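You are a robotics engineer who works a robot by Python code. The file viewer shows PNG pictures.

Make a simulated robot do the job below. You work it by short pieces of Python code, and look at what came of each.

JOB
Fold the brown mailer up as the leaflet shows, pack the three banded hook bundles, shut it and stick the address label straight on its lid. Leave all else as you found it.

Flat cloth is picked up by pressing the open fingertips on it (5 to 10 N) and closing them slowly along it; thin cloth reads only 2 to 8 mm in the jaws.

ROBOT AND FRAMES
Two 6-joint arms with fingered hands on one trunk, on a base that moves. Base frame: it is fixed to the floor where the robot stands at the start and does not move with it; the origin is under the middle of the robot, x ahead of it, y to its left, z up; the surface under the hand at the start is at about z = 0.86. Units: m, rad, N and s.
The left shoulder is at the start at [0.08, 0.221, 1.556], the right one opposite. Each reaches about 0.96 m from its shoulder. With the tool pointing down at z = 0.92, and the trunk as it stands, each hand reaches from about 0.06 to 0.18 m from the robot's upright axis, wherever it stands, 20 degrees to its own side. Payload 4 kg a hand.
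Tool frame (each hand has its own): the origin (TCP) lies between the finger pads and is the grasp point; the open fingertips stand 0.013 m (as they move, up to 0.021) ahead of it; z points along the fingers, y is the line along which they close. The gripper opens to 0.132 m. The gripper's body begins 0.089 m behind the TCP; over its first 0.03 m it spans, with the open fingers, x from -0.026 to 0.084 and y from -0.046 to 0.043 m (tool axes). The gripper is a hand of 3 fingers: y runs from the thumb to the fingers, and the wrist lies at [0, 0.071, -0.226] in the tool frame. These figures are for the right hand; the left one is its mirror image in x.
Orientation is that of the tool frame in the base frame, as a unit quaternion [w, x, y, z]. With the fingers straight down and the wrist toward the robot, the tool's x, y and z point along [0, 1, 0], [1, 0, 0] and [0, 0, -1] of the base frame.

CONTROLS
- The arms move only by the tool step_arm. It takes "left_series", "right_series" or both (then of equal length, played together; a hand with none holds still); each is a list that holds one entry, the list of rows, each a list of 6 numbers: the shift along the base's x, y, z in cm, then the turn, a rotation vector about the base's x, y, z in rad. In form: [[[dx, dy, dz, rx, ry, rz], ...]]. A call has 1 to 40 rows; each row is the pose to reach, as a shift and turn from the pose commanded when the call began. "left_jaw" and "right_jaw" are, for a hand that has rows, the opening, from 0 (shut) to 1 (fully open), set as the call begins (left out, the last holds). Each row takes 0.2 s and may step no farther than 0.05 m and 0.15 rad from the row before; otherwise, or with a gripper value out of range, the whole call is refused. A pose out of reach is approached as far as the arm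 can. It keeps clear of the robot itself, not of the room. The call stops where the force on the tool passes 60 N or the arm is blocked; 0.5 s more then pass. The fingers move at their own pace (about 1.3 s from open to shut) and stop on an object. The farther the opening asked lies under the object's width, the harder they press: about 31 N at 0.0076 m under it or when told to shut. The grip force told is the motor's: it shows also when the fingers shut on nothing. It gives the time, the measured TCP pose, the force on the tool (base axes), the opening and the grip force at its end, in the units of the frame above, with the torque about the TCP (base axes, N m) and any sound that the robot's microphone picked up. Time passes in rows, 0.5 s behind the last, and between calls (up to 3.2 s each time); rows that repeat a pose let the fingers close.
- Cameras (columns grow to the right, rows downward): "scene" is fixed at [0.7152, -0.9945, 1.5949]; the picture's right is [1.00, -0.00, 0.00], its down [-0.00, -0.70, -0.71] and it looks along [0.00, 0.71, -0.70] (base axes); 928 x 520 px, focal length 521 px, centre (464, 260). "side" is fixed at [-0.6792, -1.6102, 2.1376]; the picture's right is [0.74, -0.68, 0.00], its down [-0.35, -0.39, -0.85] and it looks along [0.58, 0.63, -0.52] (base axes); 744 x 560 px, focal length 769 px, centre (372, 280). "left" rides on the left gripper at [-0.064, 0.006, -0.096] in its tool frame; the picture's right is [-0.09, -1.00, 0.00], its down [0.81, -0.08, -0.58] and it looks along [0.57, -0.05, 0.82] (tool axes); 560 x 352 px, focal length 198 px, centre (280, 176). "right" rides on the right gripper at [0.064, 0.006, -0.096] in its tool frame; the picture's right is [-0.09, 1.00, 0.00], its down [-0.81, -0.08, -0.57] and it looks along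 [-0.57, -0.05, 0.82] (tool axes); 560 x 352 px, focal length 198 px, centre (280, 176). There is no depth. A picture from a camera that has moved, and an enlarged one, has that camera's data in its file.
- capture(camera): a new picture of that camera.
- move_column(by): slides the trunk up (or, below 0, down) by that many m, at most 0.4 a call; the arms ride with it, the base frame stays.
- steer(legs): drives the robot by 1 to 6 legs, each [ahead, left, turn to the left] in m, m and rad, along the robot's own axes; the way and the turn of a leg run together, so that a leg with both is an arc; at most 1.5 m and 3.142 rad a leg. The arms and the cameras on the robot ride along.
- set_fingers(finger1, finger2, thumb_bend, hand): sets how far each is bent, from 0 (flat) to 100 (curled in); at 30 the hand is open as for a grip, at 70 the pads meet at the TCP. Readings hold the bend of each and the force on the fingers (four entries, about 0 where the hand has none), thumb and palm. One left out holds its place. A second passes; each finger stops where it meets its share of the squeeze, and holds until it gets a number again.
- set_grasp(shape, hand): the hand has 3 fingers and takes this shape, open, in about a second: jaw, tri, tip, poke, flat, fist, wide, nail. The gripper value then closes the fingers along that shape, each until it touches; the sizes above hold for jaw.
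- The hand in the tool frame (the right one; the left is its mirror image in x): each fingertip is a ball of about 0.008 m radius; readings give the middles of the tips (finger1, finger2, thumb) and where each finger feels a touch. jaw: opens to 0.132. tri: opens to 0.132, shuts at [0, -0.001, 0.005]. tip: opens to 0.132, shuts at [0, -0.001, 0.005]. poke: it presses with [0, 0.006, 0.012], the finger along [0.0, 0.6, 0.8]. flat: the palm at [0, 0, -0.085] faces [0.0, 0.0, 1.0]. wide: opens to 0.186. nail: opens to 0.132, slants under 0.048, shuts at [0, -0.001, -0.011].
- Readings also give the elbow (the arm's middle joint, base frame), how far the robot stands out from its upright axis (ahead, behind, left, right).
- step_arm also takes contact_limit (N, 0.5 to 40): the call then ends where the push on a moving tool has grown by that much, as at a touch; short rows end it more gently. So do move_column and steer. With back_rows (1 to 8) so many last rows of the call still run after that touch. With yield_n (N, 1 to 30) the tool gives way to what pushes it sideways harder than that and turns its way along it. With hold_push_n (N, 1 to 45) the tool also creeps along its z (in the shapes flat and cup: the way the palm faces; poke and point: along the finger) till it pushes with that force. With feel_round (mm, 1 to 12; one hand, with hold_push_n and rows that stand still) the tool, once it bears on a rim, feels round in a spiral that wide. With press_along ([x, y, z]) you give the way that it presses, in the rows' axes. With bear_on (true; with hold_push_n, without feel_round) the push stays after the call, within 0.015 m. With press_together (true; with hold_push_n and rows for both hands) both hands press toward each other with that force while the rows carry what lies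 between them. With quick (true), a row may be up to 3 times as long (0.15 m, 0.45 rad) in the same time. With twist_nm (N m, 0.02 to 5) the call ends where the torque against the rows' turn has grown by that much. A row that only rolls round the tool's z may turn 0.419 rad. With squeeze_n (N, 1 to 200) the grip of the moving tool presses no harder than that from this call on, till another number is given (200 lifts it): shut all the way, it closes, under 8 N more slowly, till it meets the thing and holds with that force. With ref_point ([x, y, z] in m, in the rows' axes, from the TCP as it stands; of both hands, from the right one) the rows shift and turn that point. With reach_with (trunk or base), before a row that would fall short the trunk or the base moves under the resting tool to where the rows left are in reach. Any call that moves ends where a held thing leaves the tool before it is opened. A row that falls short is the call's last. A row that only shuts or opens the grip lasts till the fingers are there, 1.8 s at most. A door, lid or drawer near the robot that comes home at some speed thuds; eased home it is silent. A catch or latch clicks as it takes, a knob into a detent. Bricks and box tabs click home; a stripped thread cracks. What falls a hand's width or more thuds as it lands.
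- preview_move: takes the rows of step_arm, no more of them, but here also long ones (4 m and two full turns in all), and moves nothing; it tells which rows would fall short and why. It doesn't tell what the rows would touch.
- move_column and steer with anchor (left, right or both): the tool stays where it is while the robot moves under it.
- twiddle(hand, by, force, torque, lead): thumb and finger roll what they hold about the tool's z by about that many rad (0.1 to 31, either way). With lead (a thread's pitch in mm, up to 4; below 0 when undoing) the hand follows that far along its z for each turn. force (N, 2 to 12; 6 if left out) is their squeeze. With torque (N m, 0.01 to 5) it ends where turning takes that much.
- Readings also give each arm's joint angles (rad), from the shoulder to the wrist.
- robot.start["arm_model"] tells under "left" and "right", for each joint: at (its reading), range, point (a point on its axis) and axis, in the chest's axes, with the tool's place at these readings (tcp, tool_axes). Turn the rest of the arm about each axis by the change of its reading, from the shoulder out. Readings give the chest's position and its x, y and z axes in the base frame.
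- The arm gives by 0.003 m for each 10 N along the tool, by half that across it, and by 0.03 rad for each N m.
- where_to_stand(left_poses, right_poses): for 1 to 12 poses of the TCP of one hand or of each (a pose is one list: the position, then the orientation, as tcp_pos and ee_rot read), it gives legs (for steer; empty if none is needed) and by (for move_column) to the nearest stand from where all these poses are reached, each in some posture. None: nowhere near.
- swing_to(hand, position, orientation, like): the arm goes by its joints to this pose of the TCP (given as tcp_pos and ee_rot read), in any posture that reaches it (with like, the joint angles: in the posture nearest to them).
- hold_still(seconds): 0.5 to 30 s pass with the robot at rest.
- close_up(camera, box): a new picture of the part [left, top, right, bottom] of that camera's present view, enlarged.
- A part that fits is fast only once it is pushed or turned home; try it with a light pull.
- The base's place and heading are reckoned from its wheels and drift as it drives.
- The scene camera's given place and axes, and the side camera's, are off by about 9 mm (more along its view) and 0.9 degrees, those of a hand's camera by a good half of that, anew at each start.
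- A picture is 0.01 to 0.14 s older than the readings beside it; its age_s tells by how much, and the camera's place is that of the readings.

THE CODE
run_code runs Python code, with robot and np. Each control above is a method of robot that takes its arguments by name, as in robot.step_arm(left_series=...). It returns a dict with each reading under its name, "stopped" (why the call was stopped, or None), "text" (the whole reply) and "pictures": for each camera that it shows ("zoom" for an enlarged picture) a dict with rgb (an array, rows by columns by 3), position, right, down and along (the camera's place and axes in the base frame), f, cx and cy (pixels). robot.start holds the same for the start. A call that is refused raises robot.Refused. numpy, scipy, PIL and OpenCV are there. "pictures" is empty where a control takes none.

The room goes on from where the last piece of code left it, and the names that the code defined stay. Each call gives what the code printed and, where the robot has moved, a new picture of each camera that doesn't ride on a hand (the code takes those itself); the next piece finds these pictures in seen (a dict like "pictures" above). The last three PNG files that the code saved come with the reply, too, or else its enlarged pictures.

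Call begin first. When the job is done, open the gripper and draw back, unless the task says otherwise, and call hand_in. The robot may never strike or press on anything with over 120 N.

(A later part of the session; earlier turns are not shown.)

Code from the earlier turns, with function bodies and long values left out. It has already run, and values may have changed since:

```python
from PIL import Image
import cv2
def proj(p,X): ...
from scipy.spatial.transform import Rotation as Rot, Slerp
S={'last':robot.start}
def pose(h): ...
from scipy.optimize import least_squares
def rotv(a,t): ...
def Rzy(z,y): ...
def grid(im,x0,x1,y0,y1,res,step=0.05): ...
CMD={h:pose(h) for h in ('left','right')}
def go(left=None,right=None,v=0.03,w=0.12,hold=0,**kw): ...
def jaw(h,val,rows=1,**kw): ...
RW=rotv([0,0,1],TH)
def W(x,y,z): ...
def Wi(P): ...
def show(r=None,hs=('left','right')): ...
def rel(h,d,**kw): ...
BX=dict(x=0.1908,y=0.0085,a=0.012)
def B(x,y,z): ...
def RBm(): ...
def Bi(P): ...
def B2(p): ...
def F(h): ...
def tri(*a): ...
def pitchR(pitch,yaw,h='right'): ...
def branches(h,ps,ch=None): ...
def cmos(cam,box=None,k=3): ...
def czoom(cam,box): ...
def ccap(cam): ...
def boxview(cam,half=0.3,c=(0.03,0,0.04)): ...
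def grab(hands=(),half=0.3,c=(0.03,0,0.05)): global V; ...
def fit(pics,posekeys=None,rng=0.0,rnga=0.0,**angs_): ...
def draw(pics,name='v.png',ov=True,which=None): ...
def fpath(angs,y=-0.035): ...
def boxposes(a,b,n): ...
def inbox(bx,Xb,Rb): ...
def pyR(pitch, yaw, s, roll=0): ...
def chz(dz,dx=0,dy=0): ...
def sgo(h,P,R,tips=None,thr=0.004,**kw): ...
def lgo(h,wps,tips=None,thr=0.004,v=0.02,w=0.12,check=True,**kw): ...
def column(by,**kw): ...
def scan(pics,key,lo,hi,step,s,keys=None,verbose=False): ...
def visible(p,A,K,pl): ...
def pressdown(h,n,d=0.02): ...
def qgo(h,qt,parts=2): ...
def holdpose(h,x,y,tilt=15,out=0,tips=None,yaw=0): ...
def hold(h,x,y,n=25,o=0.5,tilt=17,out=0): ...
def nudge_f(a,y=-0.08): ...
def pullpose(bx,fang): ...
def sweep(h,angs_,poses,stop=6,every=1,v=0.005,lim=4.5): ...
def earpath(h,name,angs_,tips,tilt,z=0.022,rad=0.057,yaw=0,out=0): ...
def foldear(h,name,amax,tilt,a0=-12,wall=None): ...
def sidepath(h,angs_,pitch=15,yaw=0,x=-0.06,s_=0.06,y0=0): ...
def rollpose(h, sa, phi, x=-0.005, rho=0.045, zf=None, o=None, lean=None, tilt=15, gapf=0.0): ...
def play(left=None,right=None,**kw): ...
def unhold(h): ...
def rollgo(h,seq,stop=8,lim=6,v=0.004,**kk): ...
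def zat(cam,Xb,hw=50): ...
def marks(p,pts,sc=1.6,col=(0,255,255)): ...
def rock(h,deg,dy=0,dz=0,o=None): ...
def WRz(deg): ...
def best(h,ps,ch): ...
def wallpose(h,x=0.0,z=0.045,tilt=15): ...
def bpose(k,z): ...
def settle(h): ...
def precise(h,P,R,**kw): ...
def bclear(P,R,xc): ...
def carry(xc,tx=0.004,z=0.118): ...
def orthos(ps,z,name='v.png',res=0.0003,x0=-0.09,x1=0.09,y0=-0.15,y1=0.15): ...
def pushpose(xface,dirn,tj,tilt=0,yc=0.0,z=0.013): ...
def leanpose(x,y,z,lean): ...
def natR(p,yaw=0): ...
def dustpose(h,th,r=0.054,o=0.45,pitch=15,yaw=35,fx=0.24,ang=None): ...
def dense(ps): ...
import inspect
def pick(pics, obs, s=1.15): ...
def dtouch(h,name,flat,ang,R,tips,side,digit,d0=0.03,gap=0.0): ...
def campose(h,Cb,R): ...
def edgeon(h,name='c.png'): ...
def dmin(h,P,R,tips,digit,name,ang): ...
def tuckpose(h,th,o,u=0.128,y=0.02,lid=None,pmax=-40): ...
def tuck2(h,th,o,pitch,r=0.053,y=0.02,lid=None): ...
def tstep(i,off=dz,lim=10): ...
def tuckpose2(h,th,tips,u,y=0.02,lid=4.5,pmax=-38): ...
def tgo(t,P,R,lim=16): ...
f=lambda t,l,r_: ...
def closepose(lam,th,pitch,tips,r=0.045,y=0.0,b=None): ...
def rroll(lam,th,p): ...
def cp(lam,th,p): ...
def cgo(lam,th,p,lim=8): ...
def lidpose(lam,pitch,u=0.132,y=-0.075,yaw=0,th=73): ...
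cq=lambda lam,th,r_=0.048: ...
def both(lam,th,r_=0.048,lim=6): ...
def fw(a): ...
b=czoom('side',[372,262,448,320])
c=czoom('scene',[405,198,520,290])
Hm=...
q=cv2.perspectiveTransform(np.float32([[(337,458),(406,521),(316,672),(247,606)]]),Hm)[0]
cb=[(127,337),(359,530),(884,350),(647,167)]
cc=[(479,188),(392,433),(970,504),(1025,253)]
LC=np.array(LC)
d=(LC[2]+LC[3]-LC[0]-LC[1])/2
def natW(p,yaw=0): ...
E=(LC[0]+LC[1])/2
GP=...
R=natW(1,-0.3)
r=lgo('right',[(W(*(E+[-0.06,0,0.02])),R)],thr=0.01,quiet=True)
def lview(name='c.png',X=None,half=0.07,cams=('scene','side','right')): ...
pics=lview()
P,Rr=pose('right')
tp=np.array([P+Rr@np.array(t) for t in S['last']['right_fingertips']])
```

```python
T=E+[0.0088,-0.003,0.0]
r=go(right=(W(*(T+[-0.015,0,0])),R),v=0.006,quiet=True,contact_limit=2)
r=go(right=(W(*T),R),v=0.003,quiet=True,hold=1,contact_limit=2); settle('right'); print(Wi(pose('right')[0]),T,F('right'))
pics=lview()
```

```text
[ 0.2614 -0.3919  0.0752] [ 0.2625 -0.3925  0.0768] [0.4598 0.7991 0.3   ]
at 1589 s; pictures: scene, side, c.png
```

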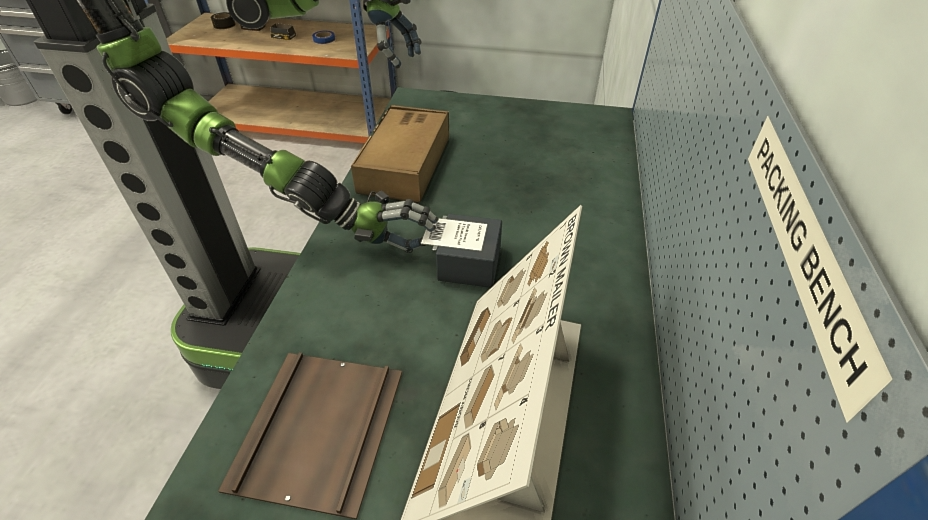

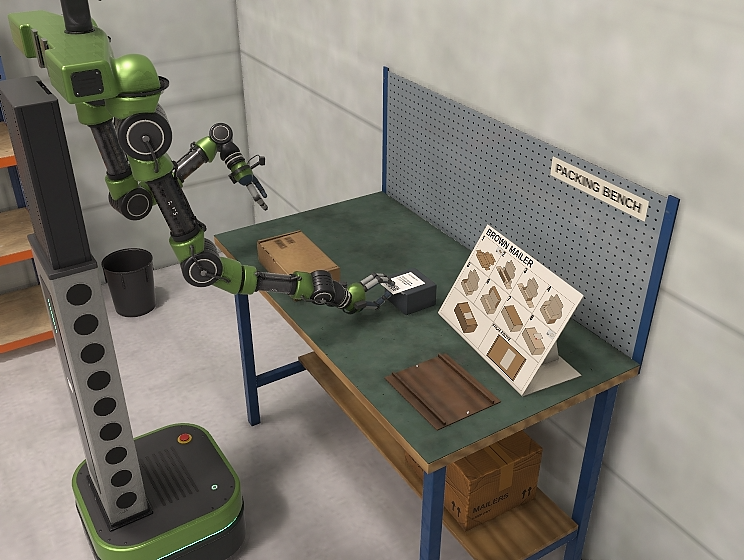

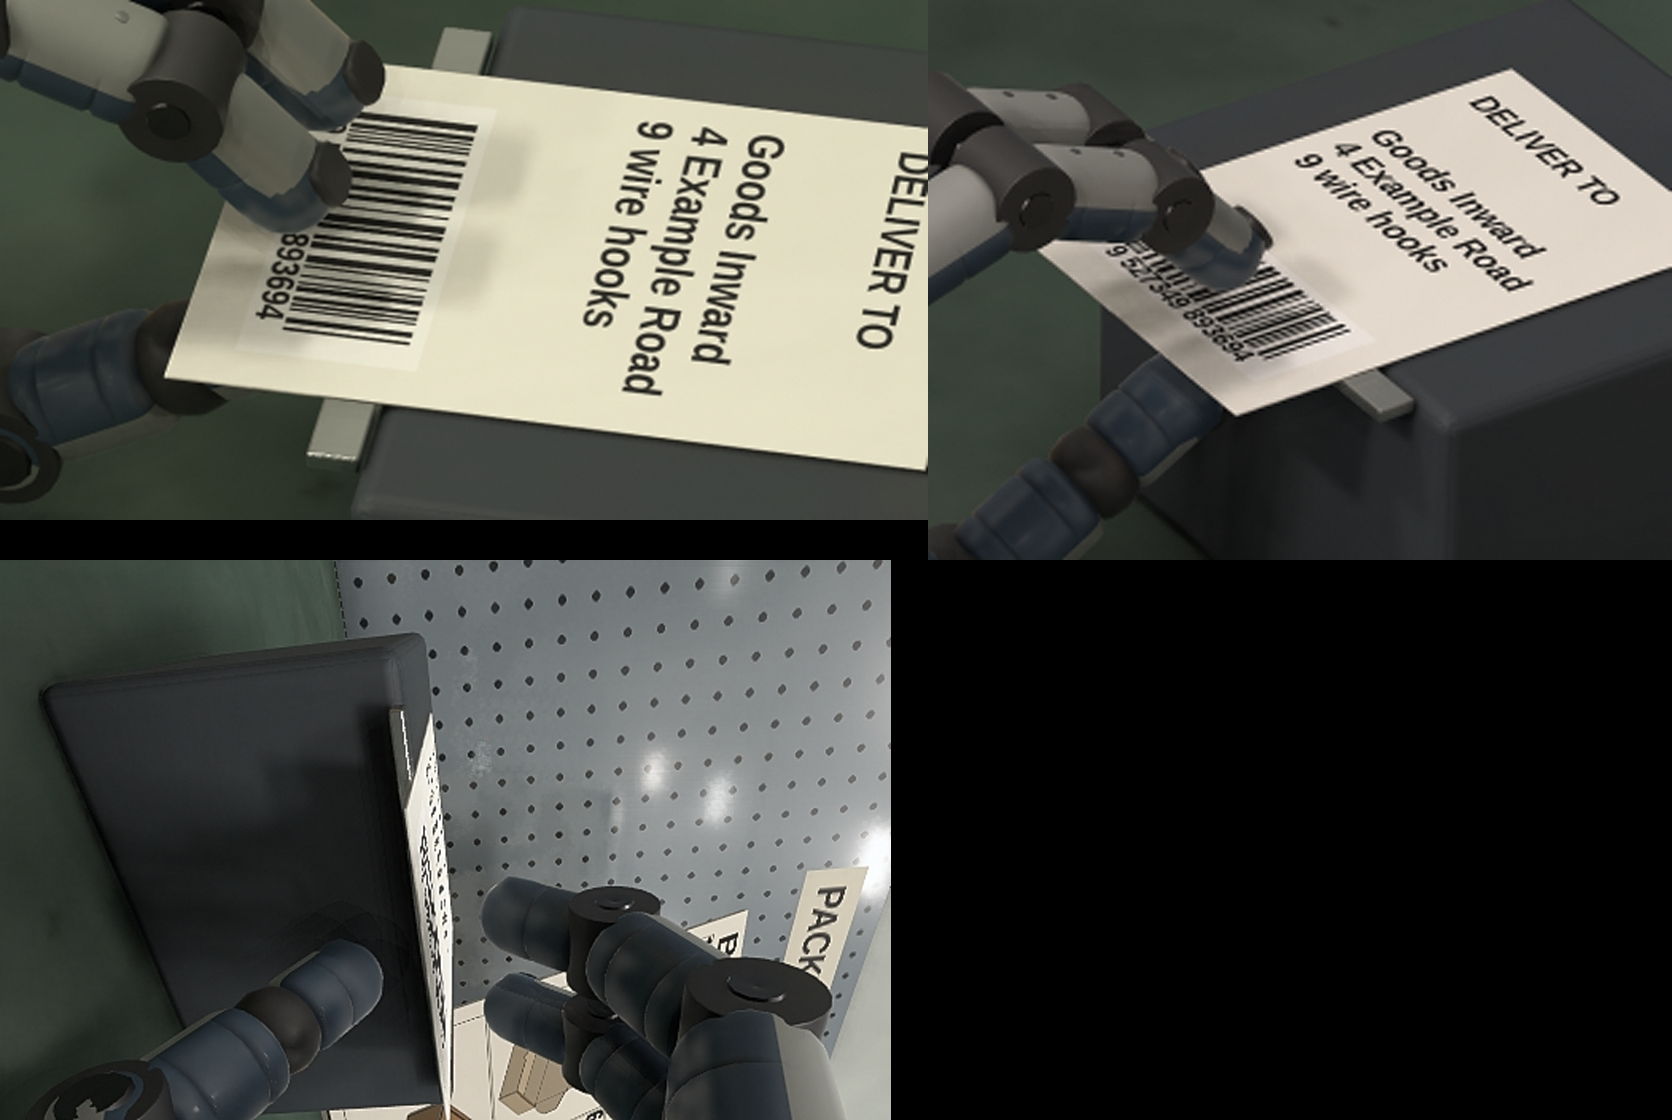

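```python
go(right=(W(*(T+[0.0005,0,-0.0005])),R),v=0.002,quiet=True)
r=jaw('right',0,rows=8,squeeze_n=7); show(r,('right',)); print(r['right_fingertips'],r['right_finger forces'],r['right_touch'])
pics=lview()
```

```text
right pW [ 0.2634 -0.394   0.0761] y [ 0.02 -0.    1.  ] z [ 1.   -0.   -0.02] FW [ 1.7  0.3 -1.2] op 0.0 g 7.0
[[0.0124, 0.0059, 0.0053], [-0.0122, 0.006, 0.0053], [-0.0005, -0.0086, 0.0031]] [3.2, 2.5, 0.0, 0.0, 5.7, 0.0] [[0.0114, -0.0006, 0.004], [-0.0116, -0.0002, 0.0056], [0.0001, -0.0011, 0.0024]]
at 1593 s; pictures: scene, side, c.png
```

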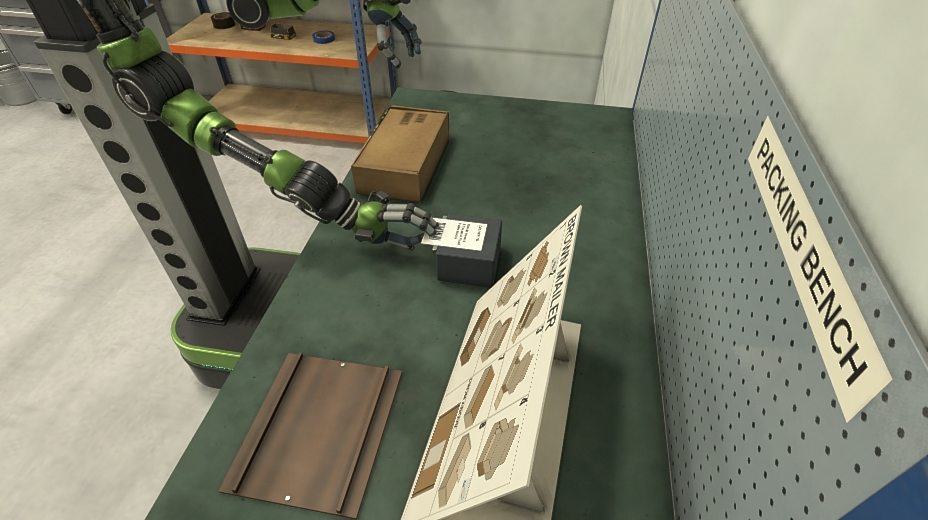

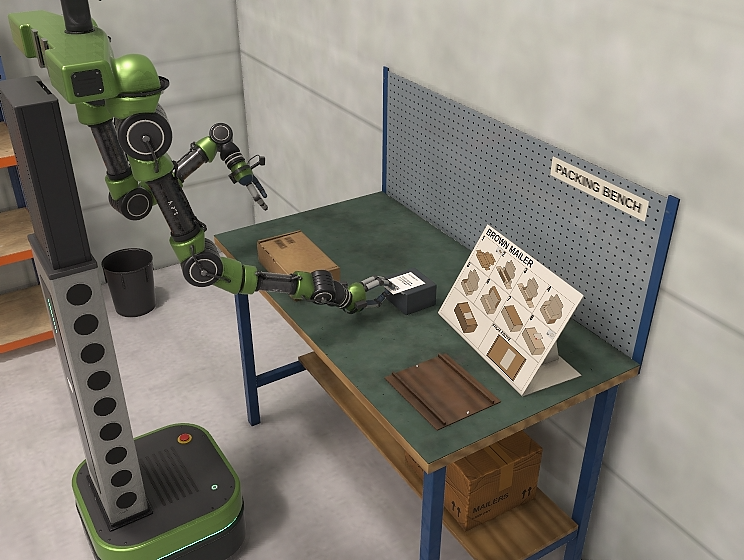

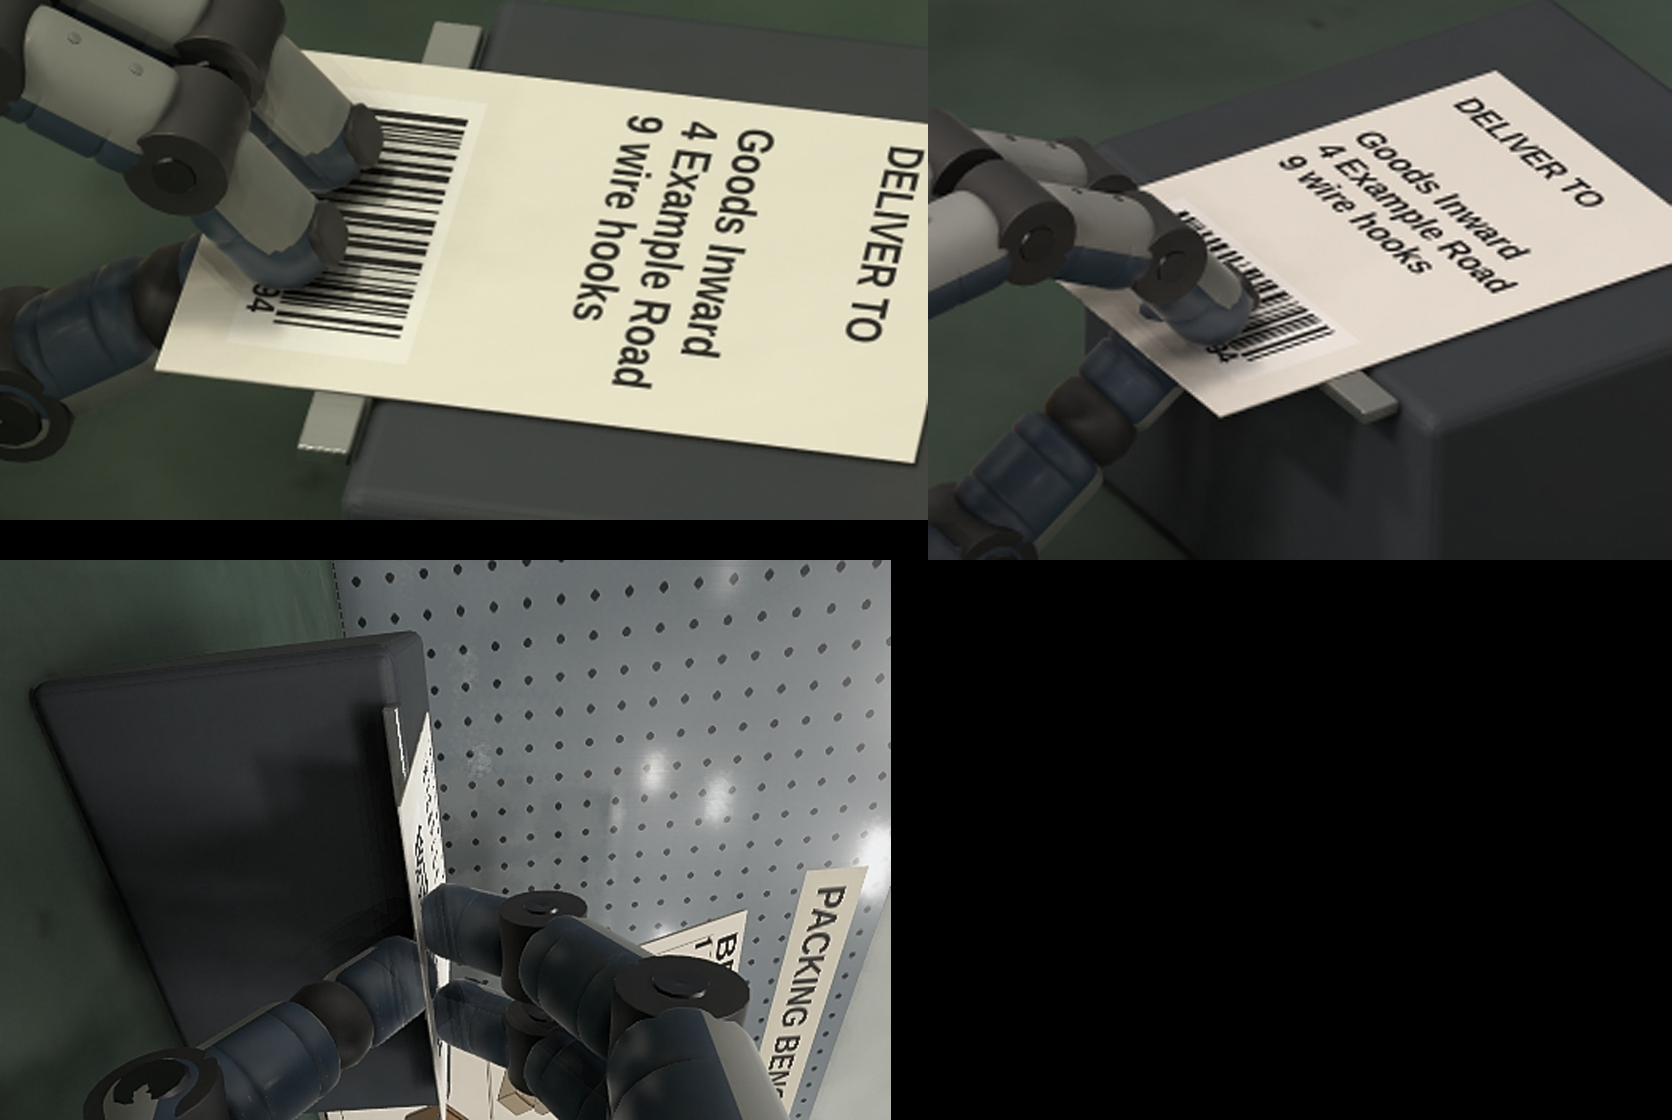

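```python
for i in range(5):
    r=rel('right',[0,0,0.002],v=0.002,quiet=True,hold=2,contact_limit=4); print(Wi(pose('right')[0]).round(4),F('right').round(1),r['right_finger forces'],r['right_fingertips'][0],r['right_fingertips'][2],r['stopped'])
    if r['stopped'] or np.linalg.norm(F('right'))>5: break
pics=lview(half=0.1)
```

```text
[ 0.2626 -0.3926  0.0779] [0.4 0.7 0.5] [3.2, 2.8, 0.0, 0.0, 5.8, 0.0] [0.0124, 0.0059, 0.0053] [-0.0005, -0.0086, 0.0031] None
[ 0.2618 -0.3925  0.0787] [-0.5  0.4  0.2] [3.2, 2.8, 0.1, 0.1, 5.9, 0.0] [0.0124, 0.0059, 0.0053] [-0.0005, -0.0086, 0.0031] None
[ 0.2621 -0.3911  0.0812] [-0.  -0.5 -0.5] [3.1, 2.8, 0.0, 0.0, 5.9, 0.0] [0.0124, 0.0059, 0.0053] [-0.0005, -0.0086, 0.0031] None
[ 0.2615 -0.3932  0.0834] [0.1 0.8 0.5] [3.1, 2.8, 0.0, 0.0, 5.9, 0.1] [0.0124, 0.0059, 0.0053] [-0.0005, -0.0086, 0.0031] None
[ 0.2629 -0.3917  0.0852] [-0.7 -0.2  0. ] [3.1, 3.0, 0.1, 0.0, 6.0, 0.1] [0.0124, 0.0059, 0.0053] [-0.0005, -0.0086, 0.0031] None
at 1597 s; pictures: scene, side, c.png
```

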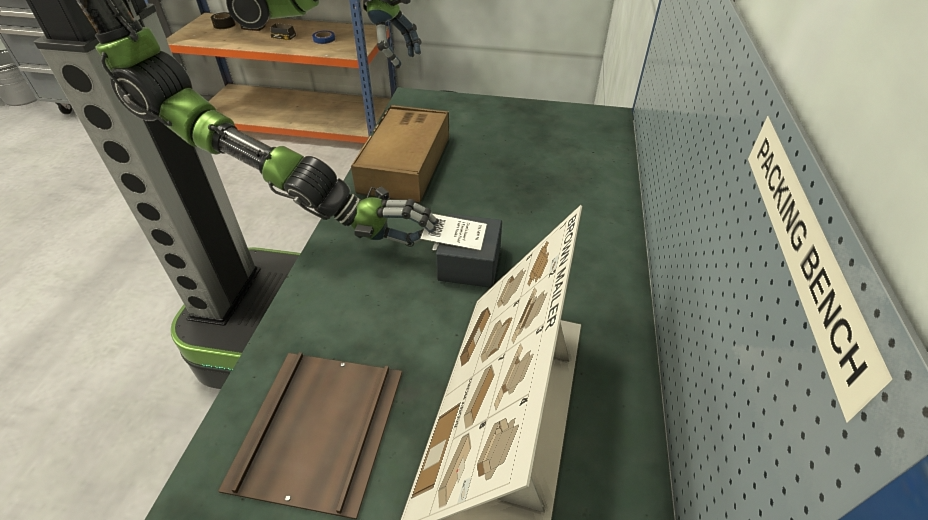

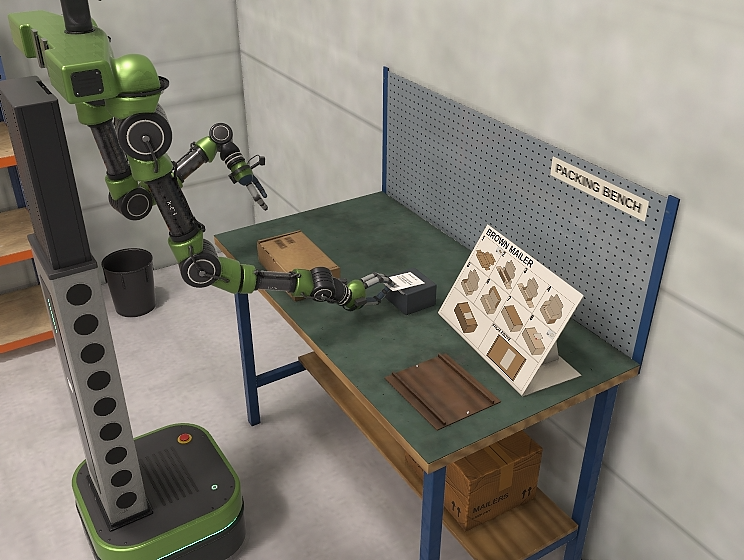

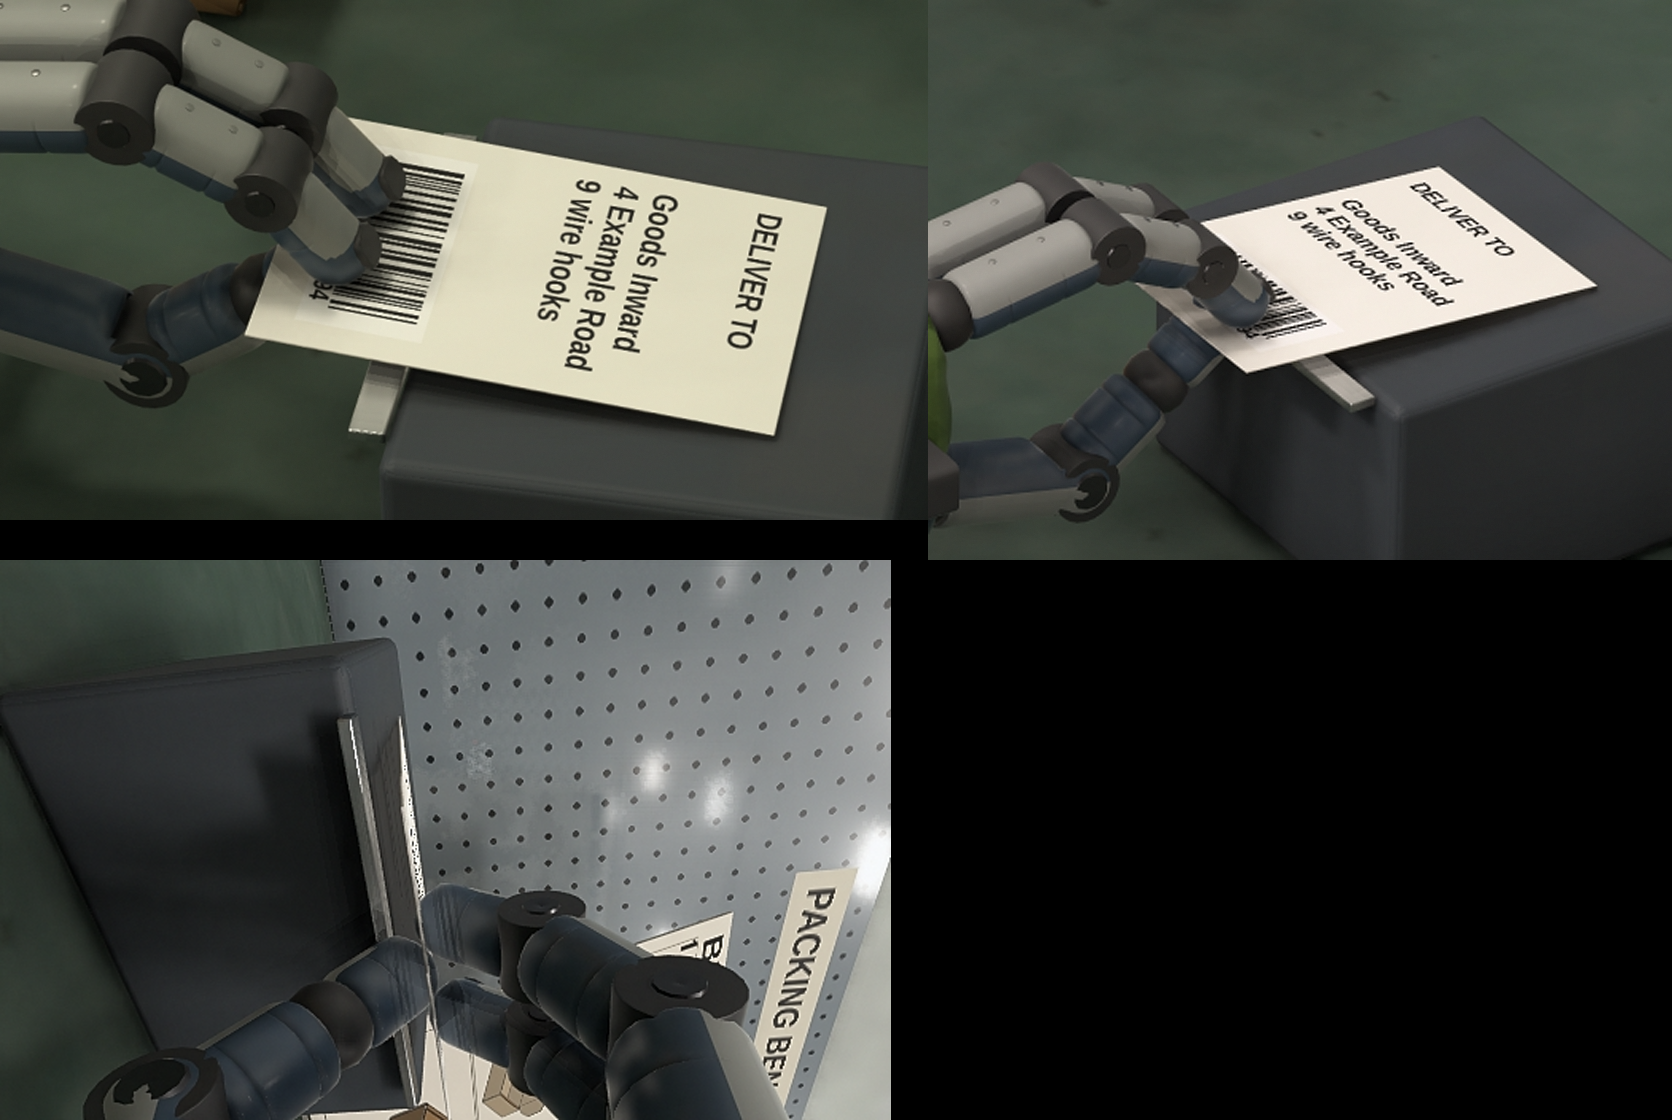

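```python
for i in range(3):
    r=rel('right',[0,0,0.012],v=0.003,quiet=True,hold=1,contact_limit=3); print(Wi(pose('right')[0]).round(4),F('right').round(1),r['right_finger forces'],r['stopped'])
    if r['stopped']: break
settle('right')
pics=lview(half=0.11,X=Bi(pose('right')[0]+pose('right')[1][:,2]*0.045))
```

```text
[ 0.2617 -0.392   0.0978] [-0.7 -0.   0.5] [3.2, 2.9, 0.1, 0.1, 5.9, 0.0] None
[ 0.2631 -0.393   0.1095] [ 0.7 -0.3  0. ] [3.2, 2.7, 0.1, 0.1, 6.0, 0.1] None
[ 0.2647 -0.3928  0.1224] [-0.6  1.  -0.3] [3.4, 2.8, 0.1, 0.1, 6.1, 0.0] None
at 1602 s; pictures: scene, side, c.png
```

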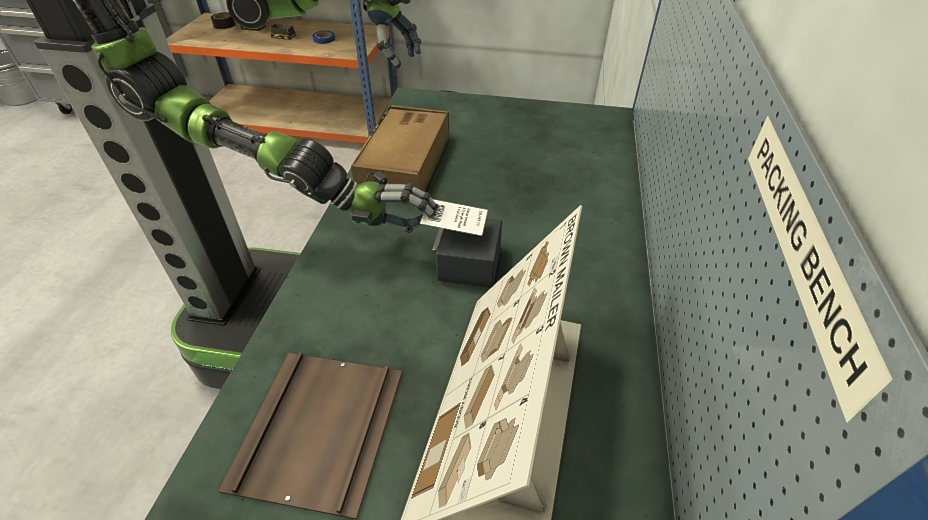

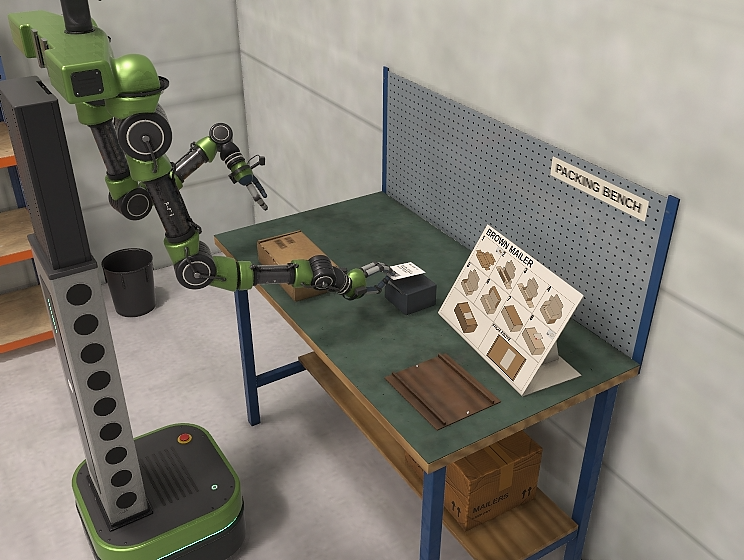

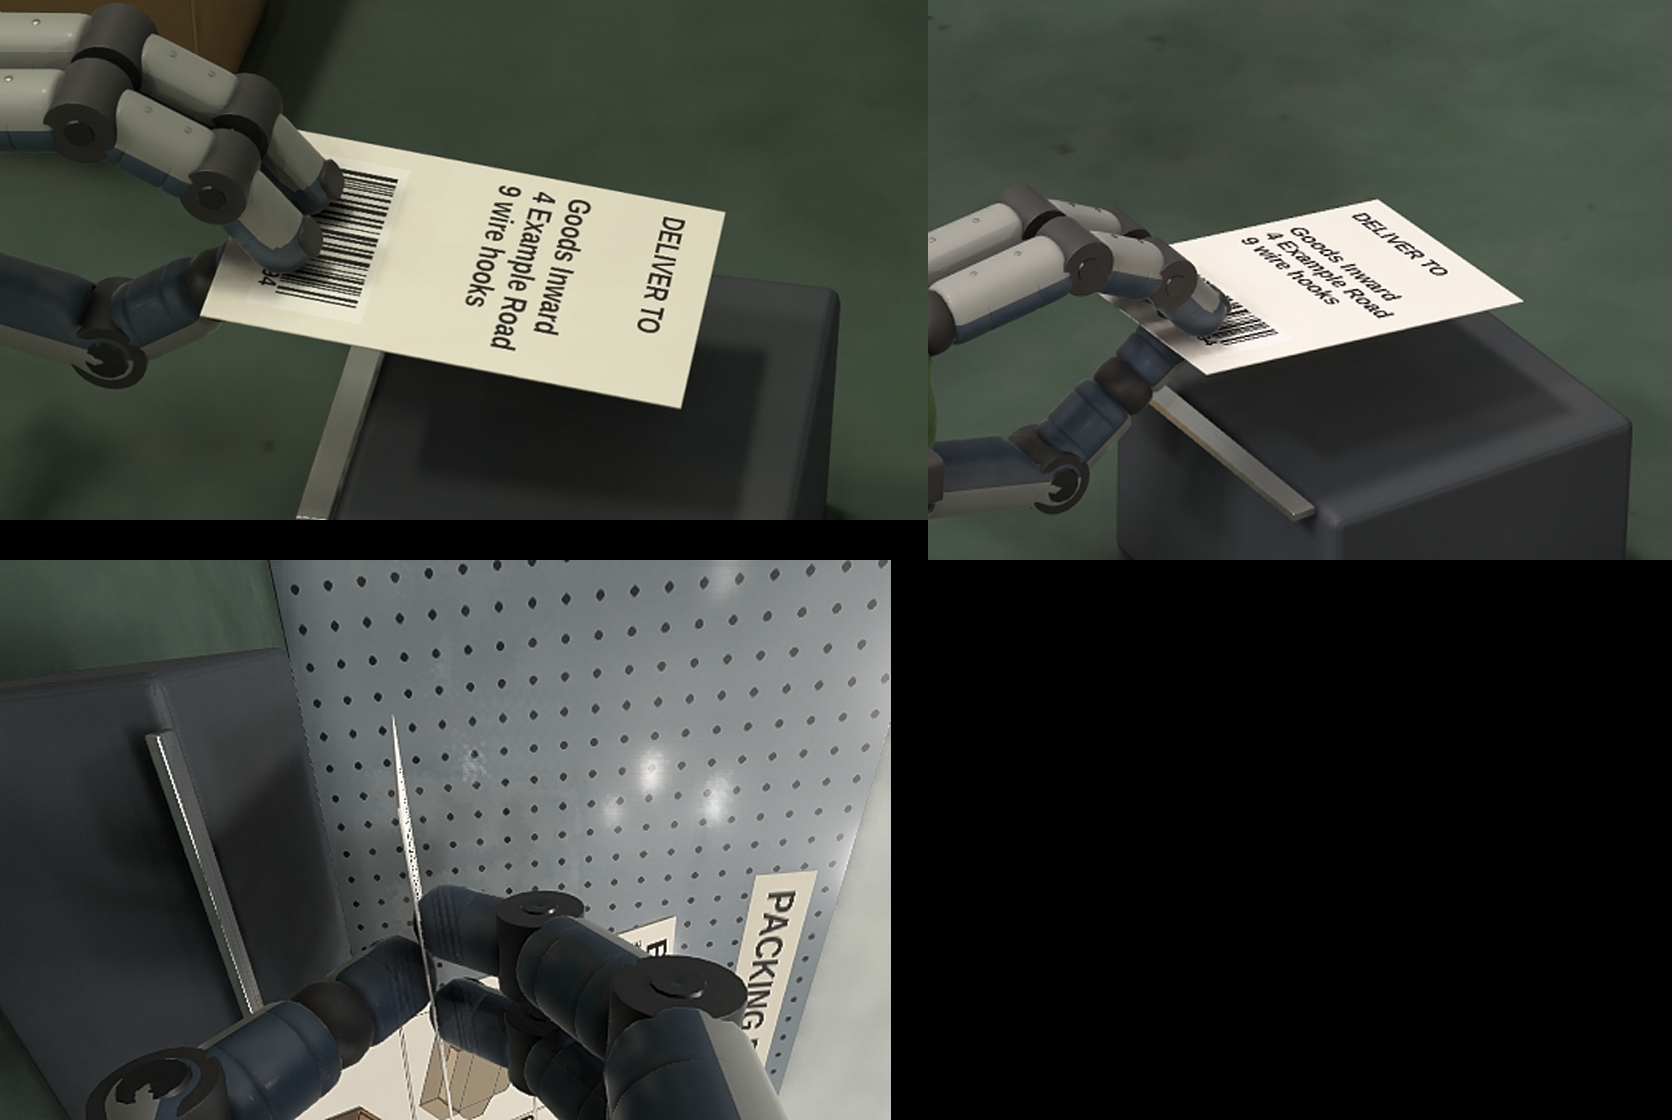

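```python
V['s1']=boxview('scene',0.2,(0,0,0.05)); V['s2']=boxview('side',0.2,(0,0,0.05))
V['l1']=cmos('left',k=2)
orthos([V['s1'],V['s2'],V['l1']],0.078,'o.png',res=0.00033,x0=-0.1,x1=0.1,y0=-0.16,y1=0.16)
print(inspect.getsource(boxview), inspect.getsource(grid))
```

```text
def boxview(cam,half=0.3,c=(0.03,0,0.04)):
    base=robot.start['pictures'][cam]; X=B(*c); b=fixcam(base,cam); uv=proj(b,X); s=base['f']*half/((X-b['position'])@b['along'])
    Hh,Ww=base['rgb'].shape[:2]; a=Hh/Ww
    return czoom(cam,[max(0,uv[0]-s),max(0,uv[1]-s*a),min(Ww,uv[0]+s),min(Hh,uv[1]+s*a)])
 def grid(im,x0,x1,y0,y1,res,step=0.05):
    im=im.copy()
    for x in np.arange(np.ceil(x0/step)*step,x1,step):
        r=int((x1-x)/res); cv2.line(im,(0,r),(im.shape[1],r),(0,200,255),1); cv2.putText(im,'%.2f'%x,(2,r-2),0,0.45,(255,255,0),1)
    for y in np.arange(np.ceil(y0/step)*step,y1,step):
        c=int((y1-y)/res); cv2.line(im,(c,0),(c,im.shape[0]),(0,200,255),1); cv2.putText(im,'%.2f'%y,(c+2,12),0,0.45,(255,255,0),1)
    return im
at 1602 s; pictures: o.png
```

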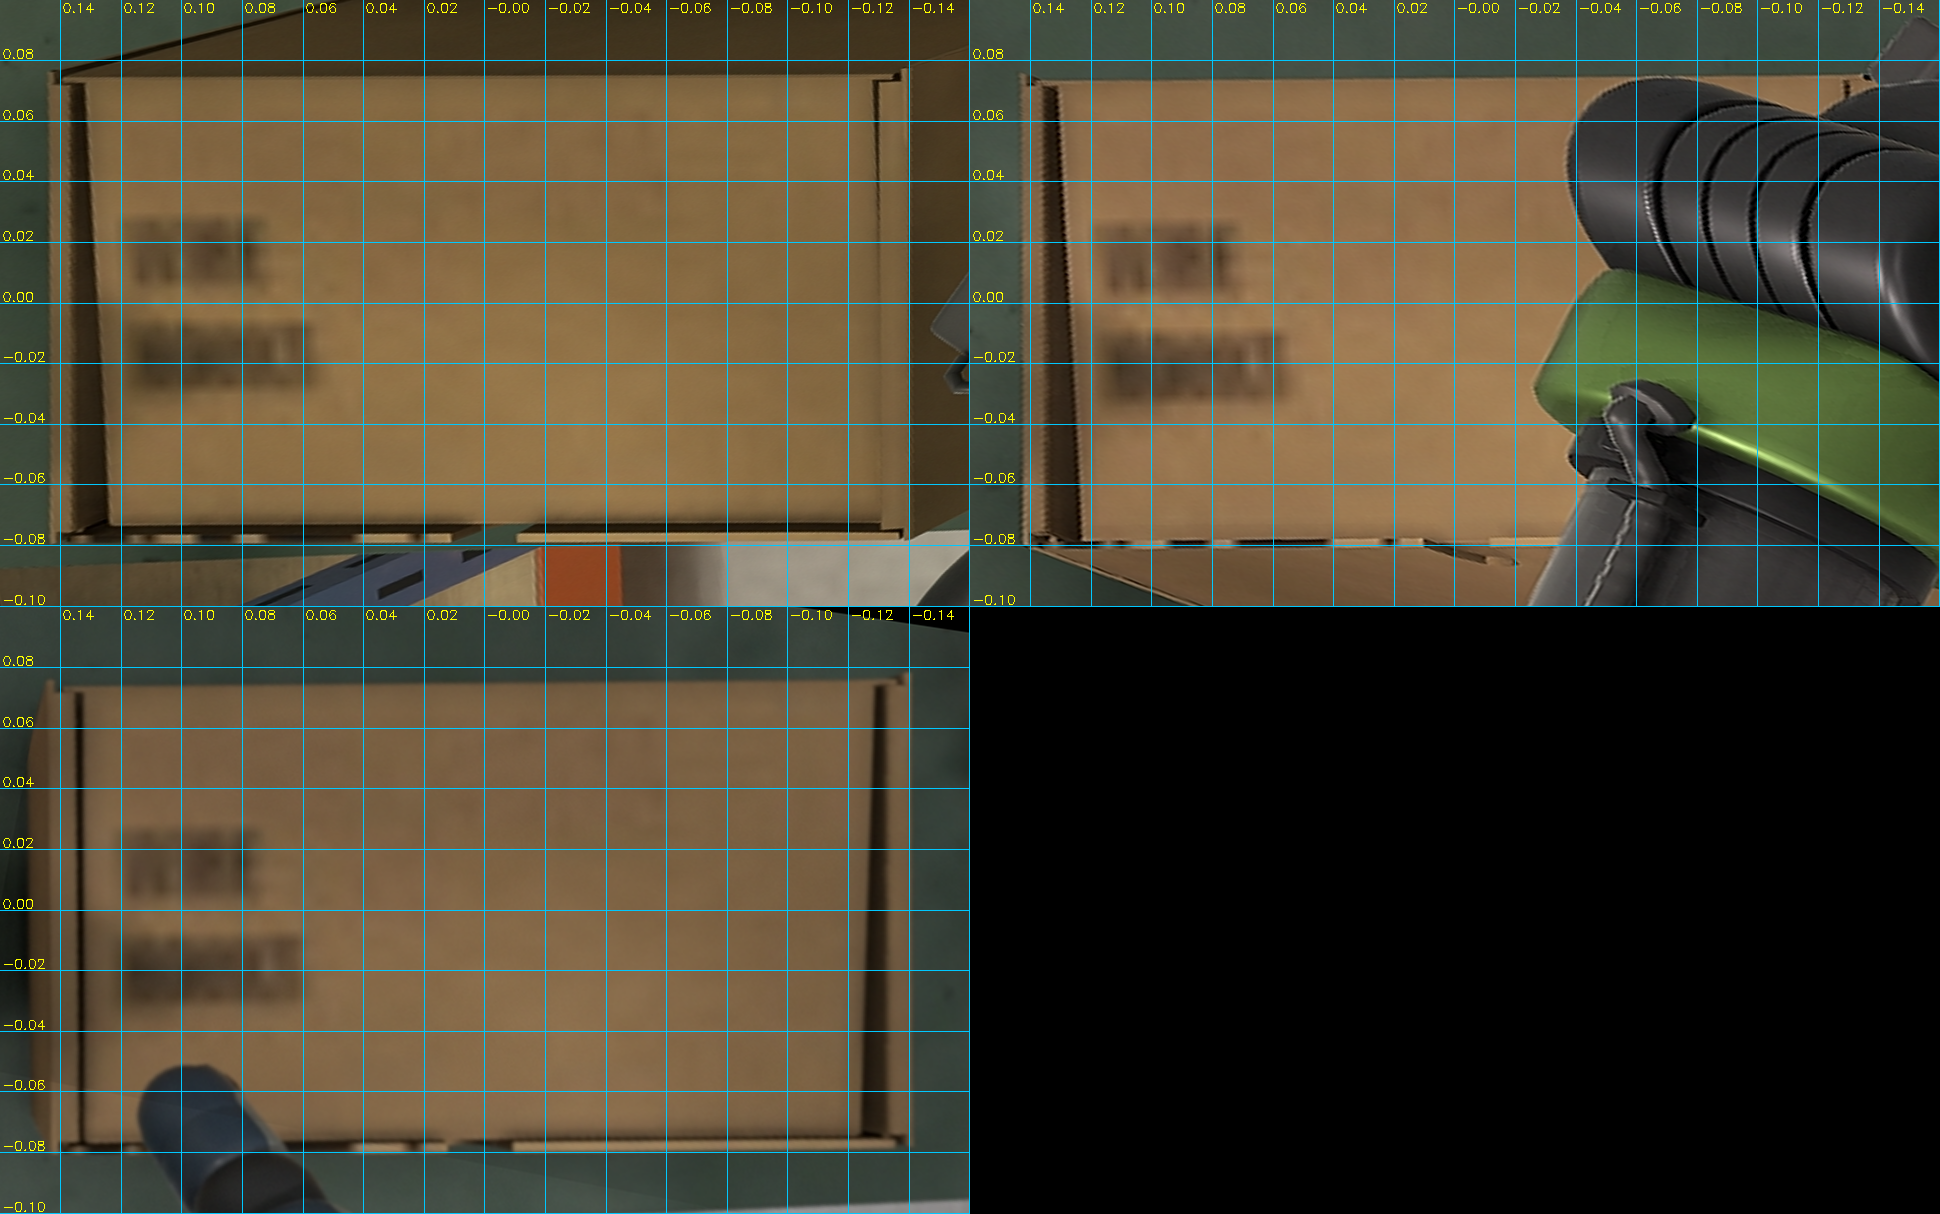

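```python
BX['a']+=0.006; BX['x']-=0.0012; BX['y']+=0.001
from scipy.ndimage import map_coordinates, gaussian_filter
LL,LW=0.1137,0.0762
def lfit(pics,C,Rl,rng=(14,6,3),near=False):
    # label frame: x along its length (to the far end), y to the left; C centre
    ed=[]
    for s in np.linspace(-0.9,0.9,25): ed.append(((LL/2,s*LW/2,0),(1,0,0)))
    for s in np.linspace(-0.45,0.95,30): ed.append(((s*LL/2,LW/2,0),(0,1,0)))
    for s in np.linspace(-0.95,0.95,35): ed.append(((s*LL/2,-LW/2,0),(0,-1,0)))
    if near:
        for s in np.linspace(-0.9,0.9,25): ed.append(((-LL/2,s*LW/2,0),(-1,0,0)))
    A=np.array([e[0] for e in ed]); N=np.array([e[1] for e in ed],float); Tn=np.c_[-N[:,1],N[:,0],N[:,2]]
    G=[gaussian_filter(np.asarray(p['rgb']).astype(float)[...,2],0.8) for p in pics]
    for rg in rng:
        obs=[]
        for p,g in zip(pics,G):
            u=proj(p,A@Rl.T+C); t=proj(p,(A+Tn*0.001)@Rl.T+C)-u; o=proj(p,(A+N*0.001)@Rl.T+C)-u; n=np.c_[-t[:,1],t[:,0]]; n/=np.linalg.norm(n,axis=1)[:,None]; n*=np.sign((n*o).sum(1))[:,None]
            ss=np.arange(-rg,rg+.01,0.25); q=u[:,None]+n[:,None]*ss[None,:,None]
            smp=lambda d: map_coordinates(g,[q[...,1]+n[:,None,1]*d-.5,q[...,0]+n[:,None,0]*d-.5],order=1,mode='nearest')
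            ins=smp(-3); sc=(smp(-1)-smp(1))*(ins>0.8*np.percentile(ins,85)); i=sc.argmax(1); ok=sc.max(1)>22
            obs.append((p,ok,(u+n*ss[i][:,None])[ok],n[ok]))
        def res(x): 
            R2=Rot.from_rotvec(x[3:]).as_matrix()@Rl; return np.concatenate([((proj(p,A[ok]@R2.T+C+x[:3])-m)*n).sum(1) for p,ok,m,n in obs])
        s=least_squares(res,np.zeros(6),loss='cauchy',f_scale=max(1,rg/4),x_scale=[.001]*3+[.02]*3); C=C+s.x[:3]; Rl=Rot.from_rotvec(s.x[3:]).as_matrix()@Rl
    Rb=RBm().T@Rl; K=np.array([(-LL/2,LW/2,0),(-LL/2,-LW/2,0),(LL/2,-LW/2,0),(LL/2,LW/2,0)])@Rl.T+C
    print('n',[int(o[1].sum()) for o in obs],'med',np.median(np.abs(s.fun)).round(2),'centre',Bi(C).round(4),'yaw %.2f slope %.1f roll %.1f'%(np.degrees(np.arctan2(-Rb[0,1],Rb[1,1])),np.degrees(-np.arcsin(Rb[2,0])),np.degrees(np.arcsin(Rb[2,1]))),'far R/L',Bi(K[2]).round(4),Bi(K[3]).round(4))
    return C,Rl
P,Rr=pose('right'); Rl0=natW(0).copy(); Rl0=RW@rotv([0,1,0],np.radians(6.5)); C0=P+RW@np.array([0.047,0.003,-0.006])
C,Rl=lfit(pics[:2],C0,Rl0); LT=(Rr.T@(C-P),Rr.T@Rl); print(LT[0].round(4),LT[1].round(3))
def handfor(far,slope,yaw=0):
    Rl=RBm()@rotv([0,0,1],np.radians(yaw))@rotv([0,1,0],np.radians(slope)); C=B(*far)-Rl[:,0]*LL/2; R=Rl@LT[1].T; return C-R@LT[0],R
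PH=handfor((0.0568,-0.0207,0.112),26); print(Bi(PH[0]))
wps=[(CMD['right'][0]+RW@np.array([-0.02,0,0.05]),None),(PH[0]+[0,0,0.025],PH[1]),PH]
r=lgo('right',wps,thr=0.01,v=0.012,w=0.05,quiet=True); settle('right'); print(S['last']['right_finger forces'])
def lmeas(half=0.11,cams=('scene','side','left'),**kw):
    P,Rr=pose('right'); C=P+Rr@LT[0]; Rl=Rr@LT[1]; pics=lview(X=Bi(C),half=half,cams=cams); return lfit(pics[:2],C,Rl,**kw),pics
(C,Rl),pics=lmeas(rng=(25,12,6,3))
```

```text
n [90, 87] med 0.23 centre [ 0.1977 -0.3085  0.1179] yaw 2.43 slope 5.7 roll -1.8 far R/L [ 0.2558 -0.3444  0.1136] [ 0.2526 -0.2683  0.1111]
[ 0.0042 -0.0041  0.0457] [[-0.001  0.999  0.034]
 [-0.083 -0.034  0.996]
 [ 0.997 -0.002  0.083]]
[-0.0355 -0.0249  0.1571]
[3.1, 2.9, 0.1, 0.0, 6.0, 0.0]
n [90, 83] med 0.24 centre [ 0.0058 -0.0195  0.136 ] yaw 0.80 slope 25.8 roll 0.5 far R/L [ 0.0575 -0.0567  0.1109] [0.0565 0.0195 0.1115]
at 1610 s; pictures: scene, side, c.png
```

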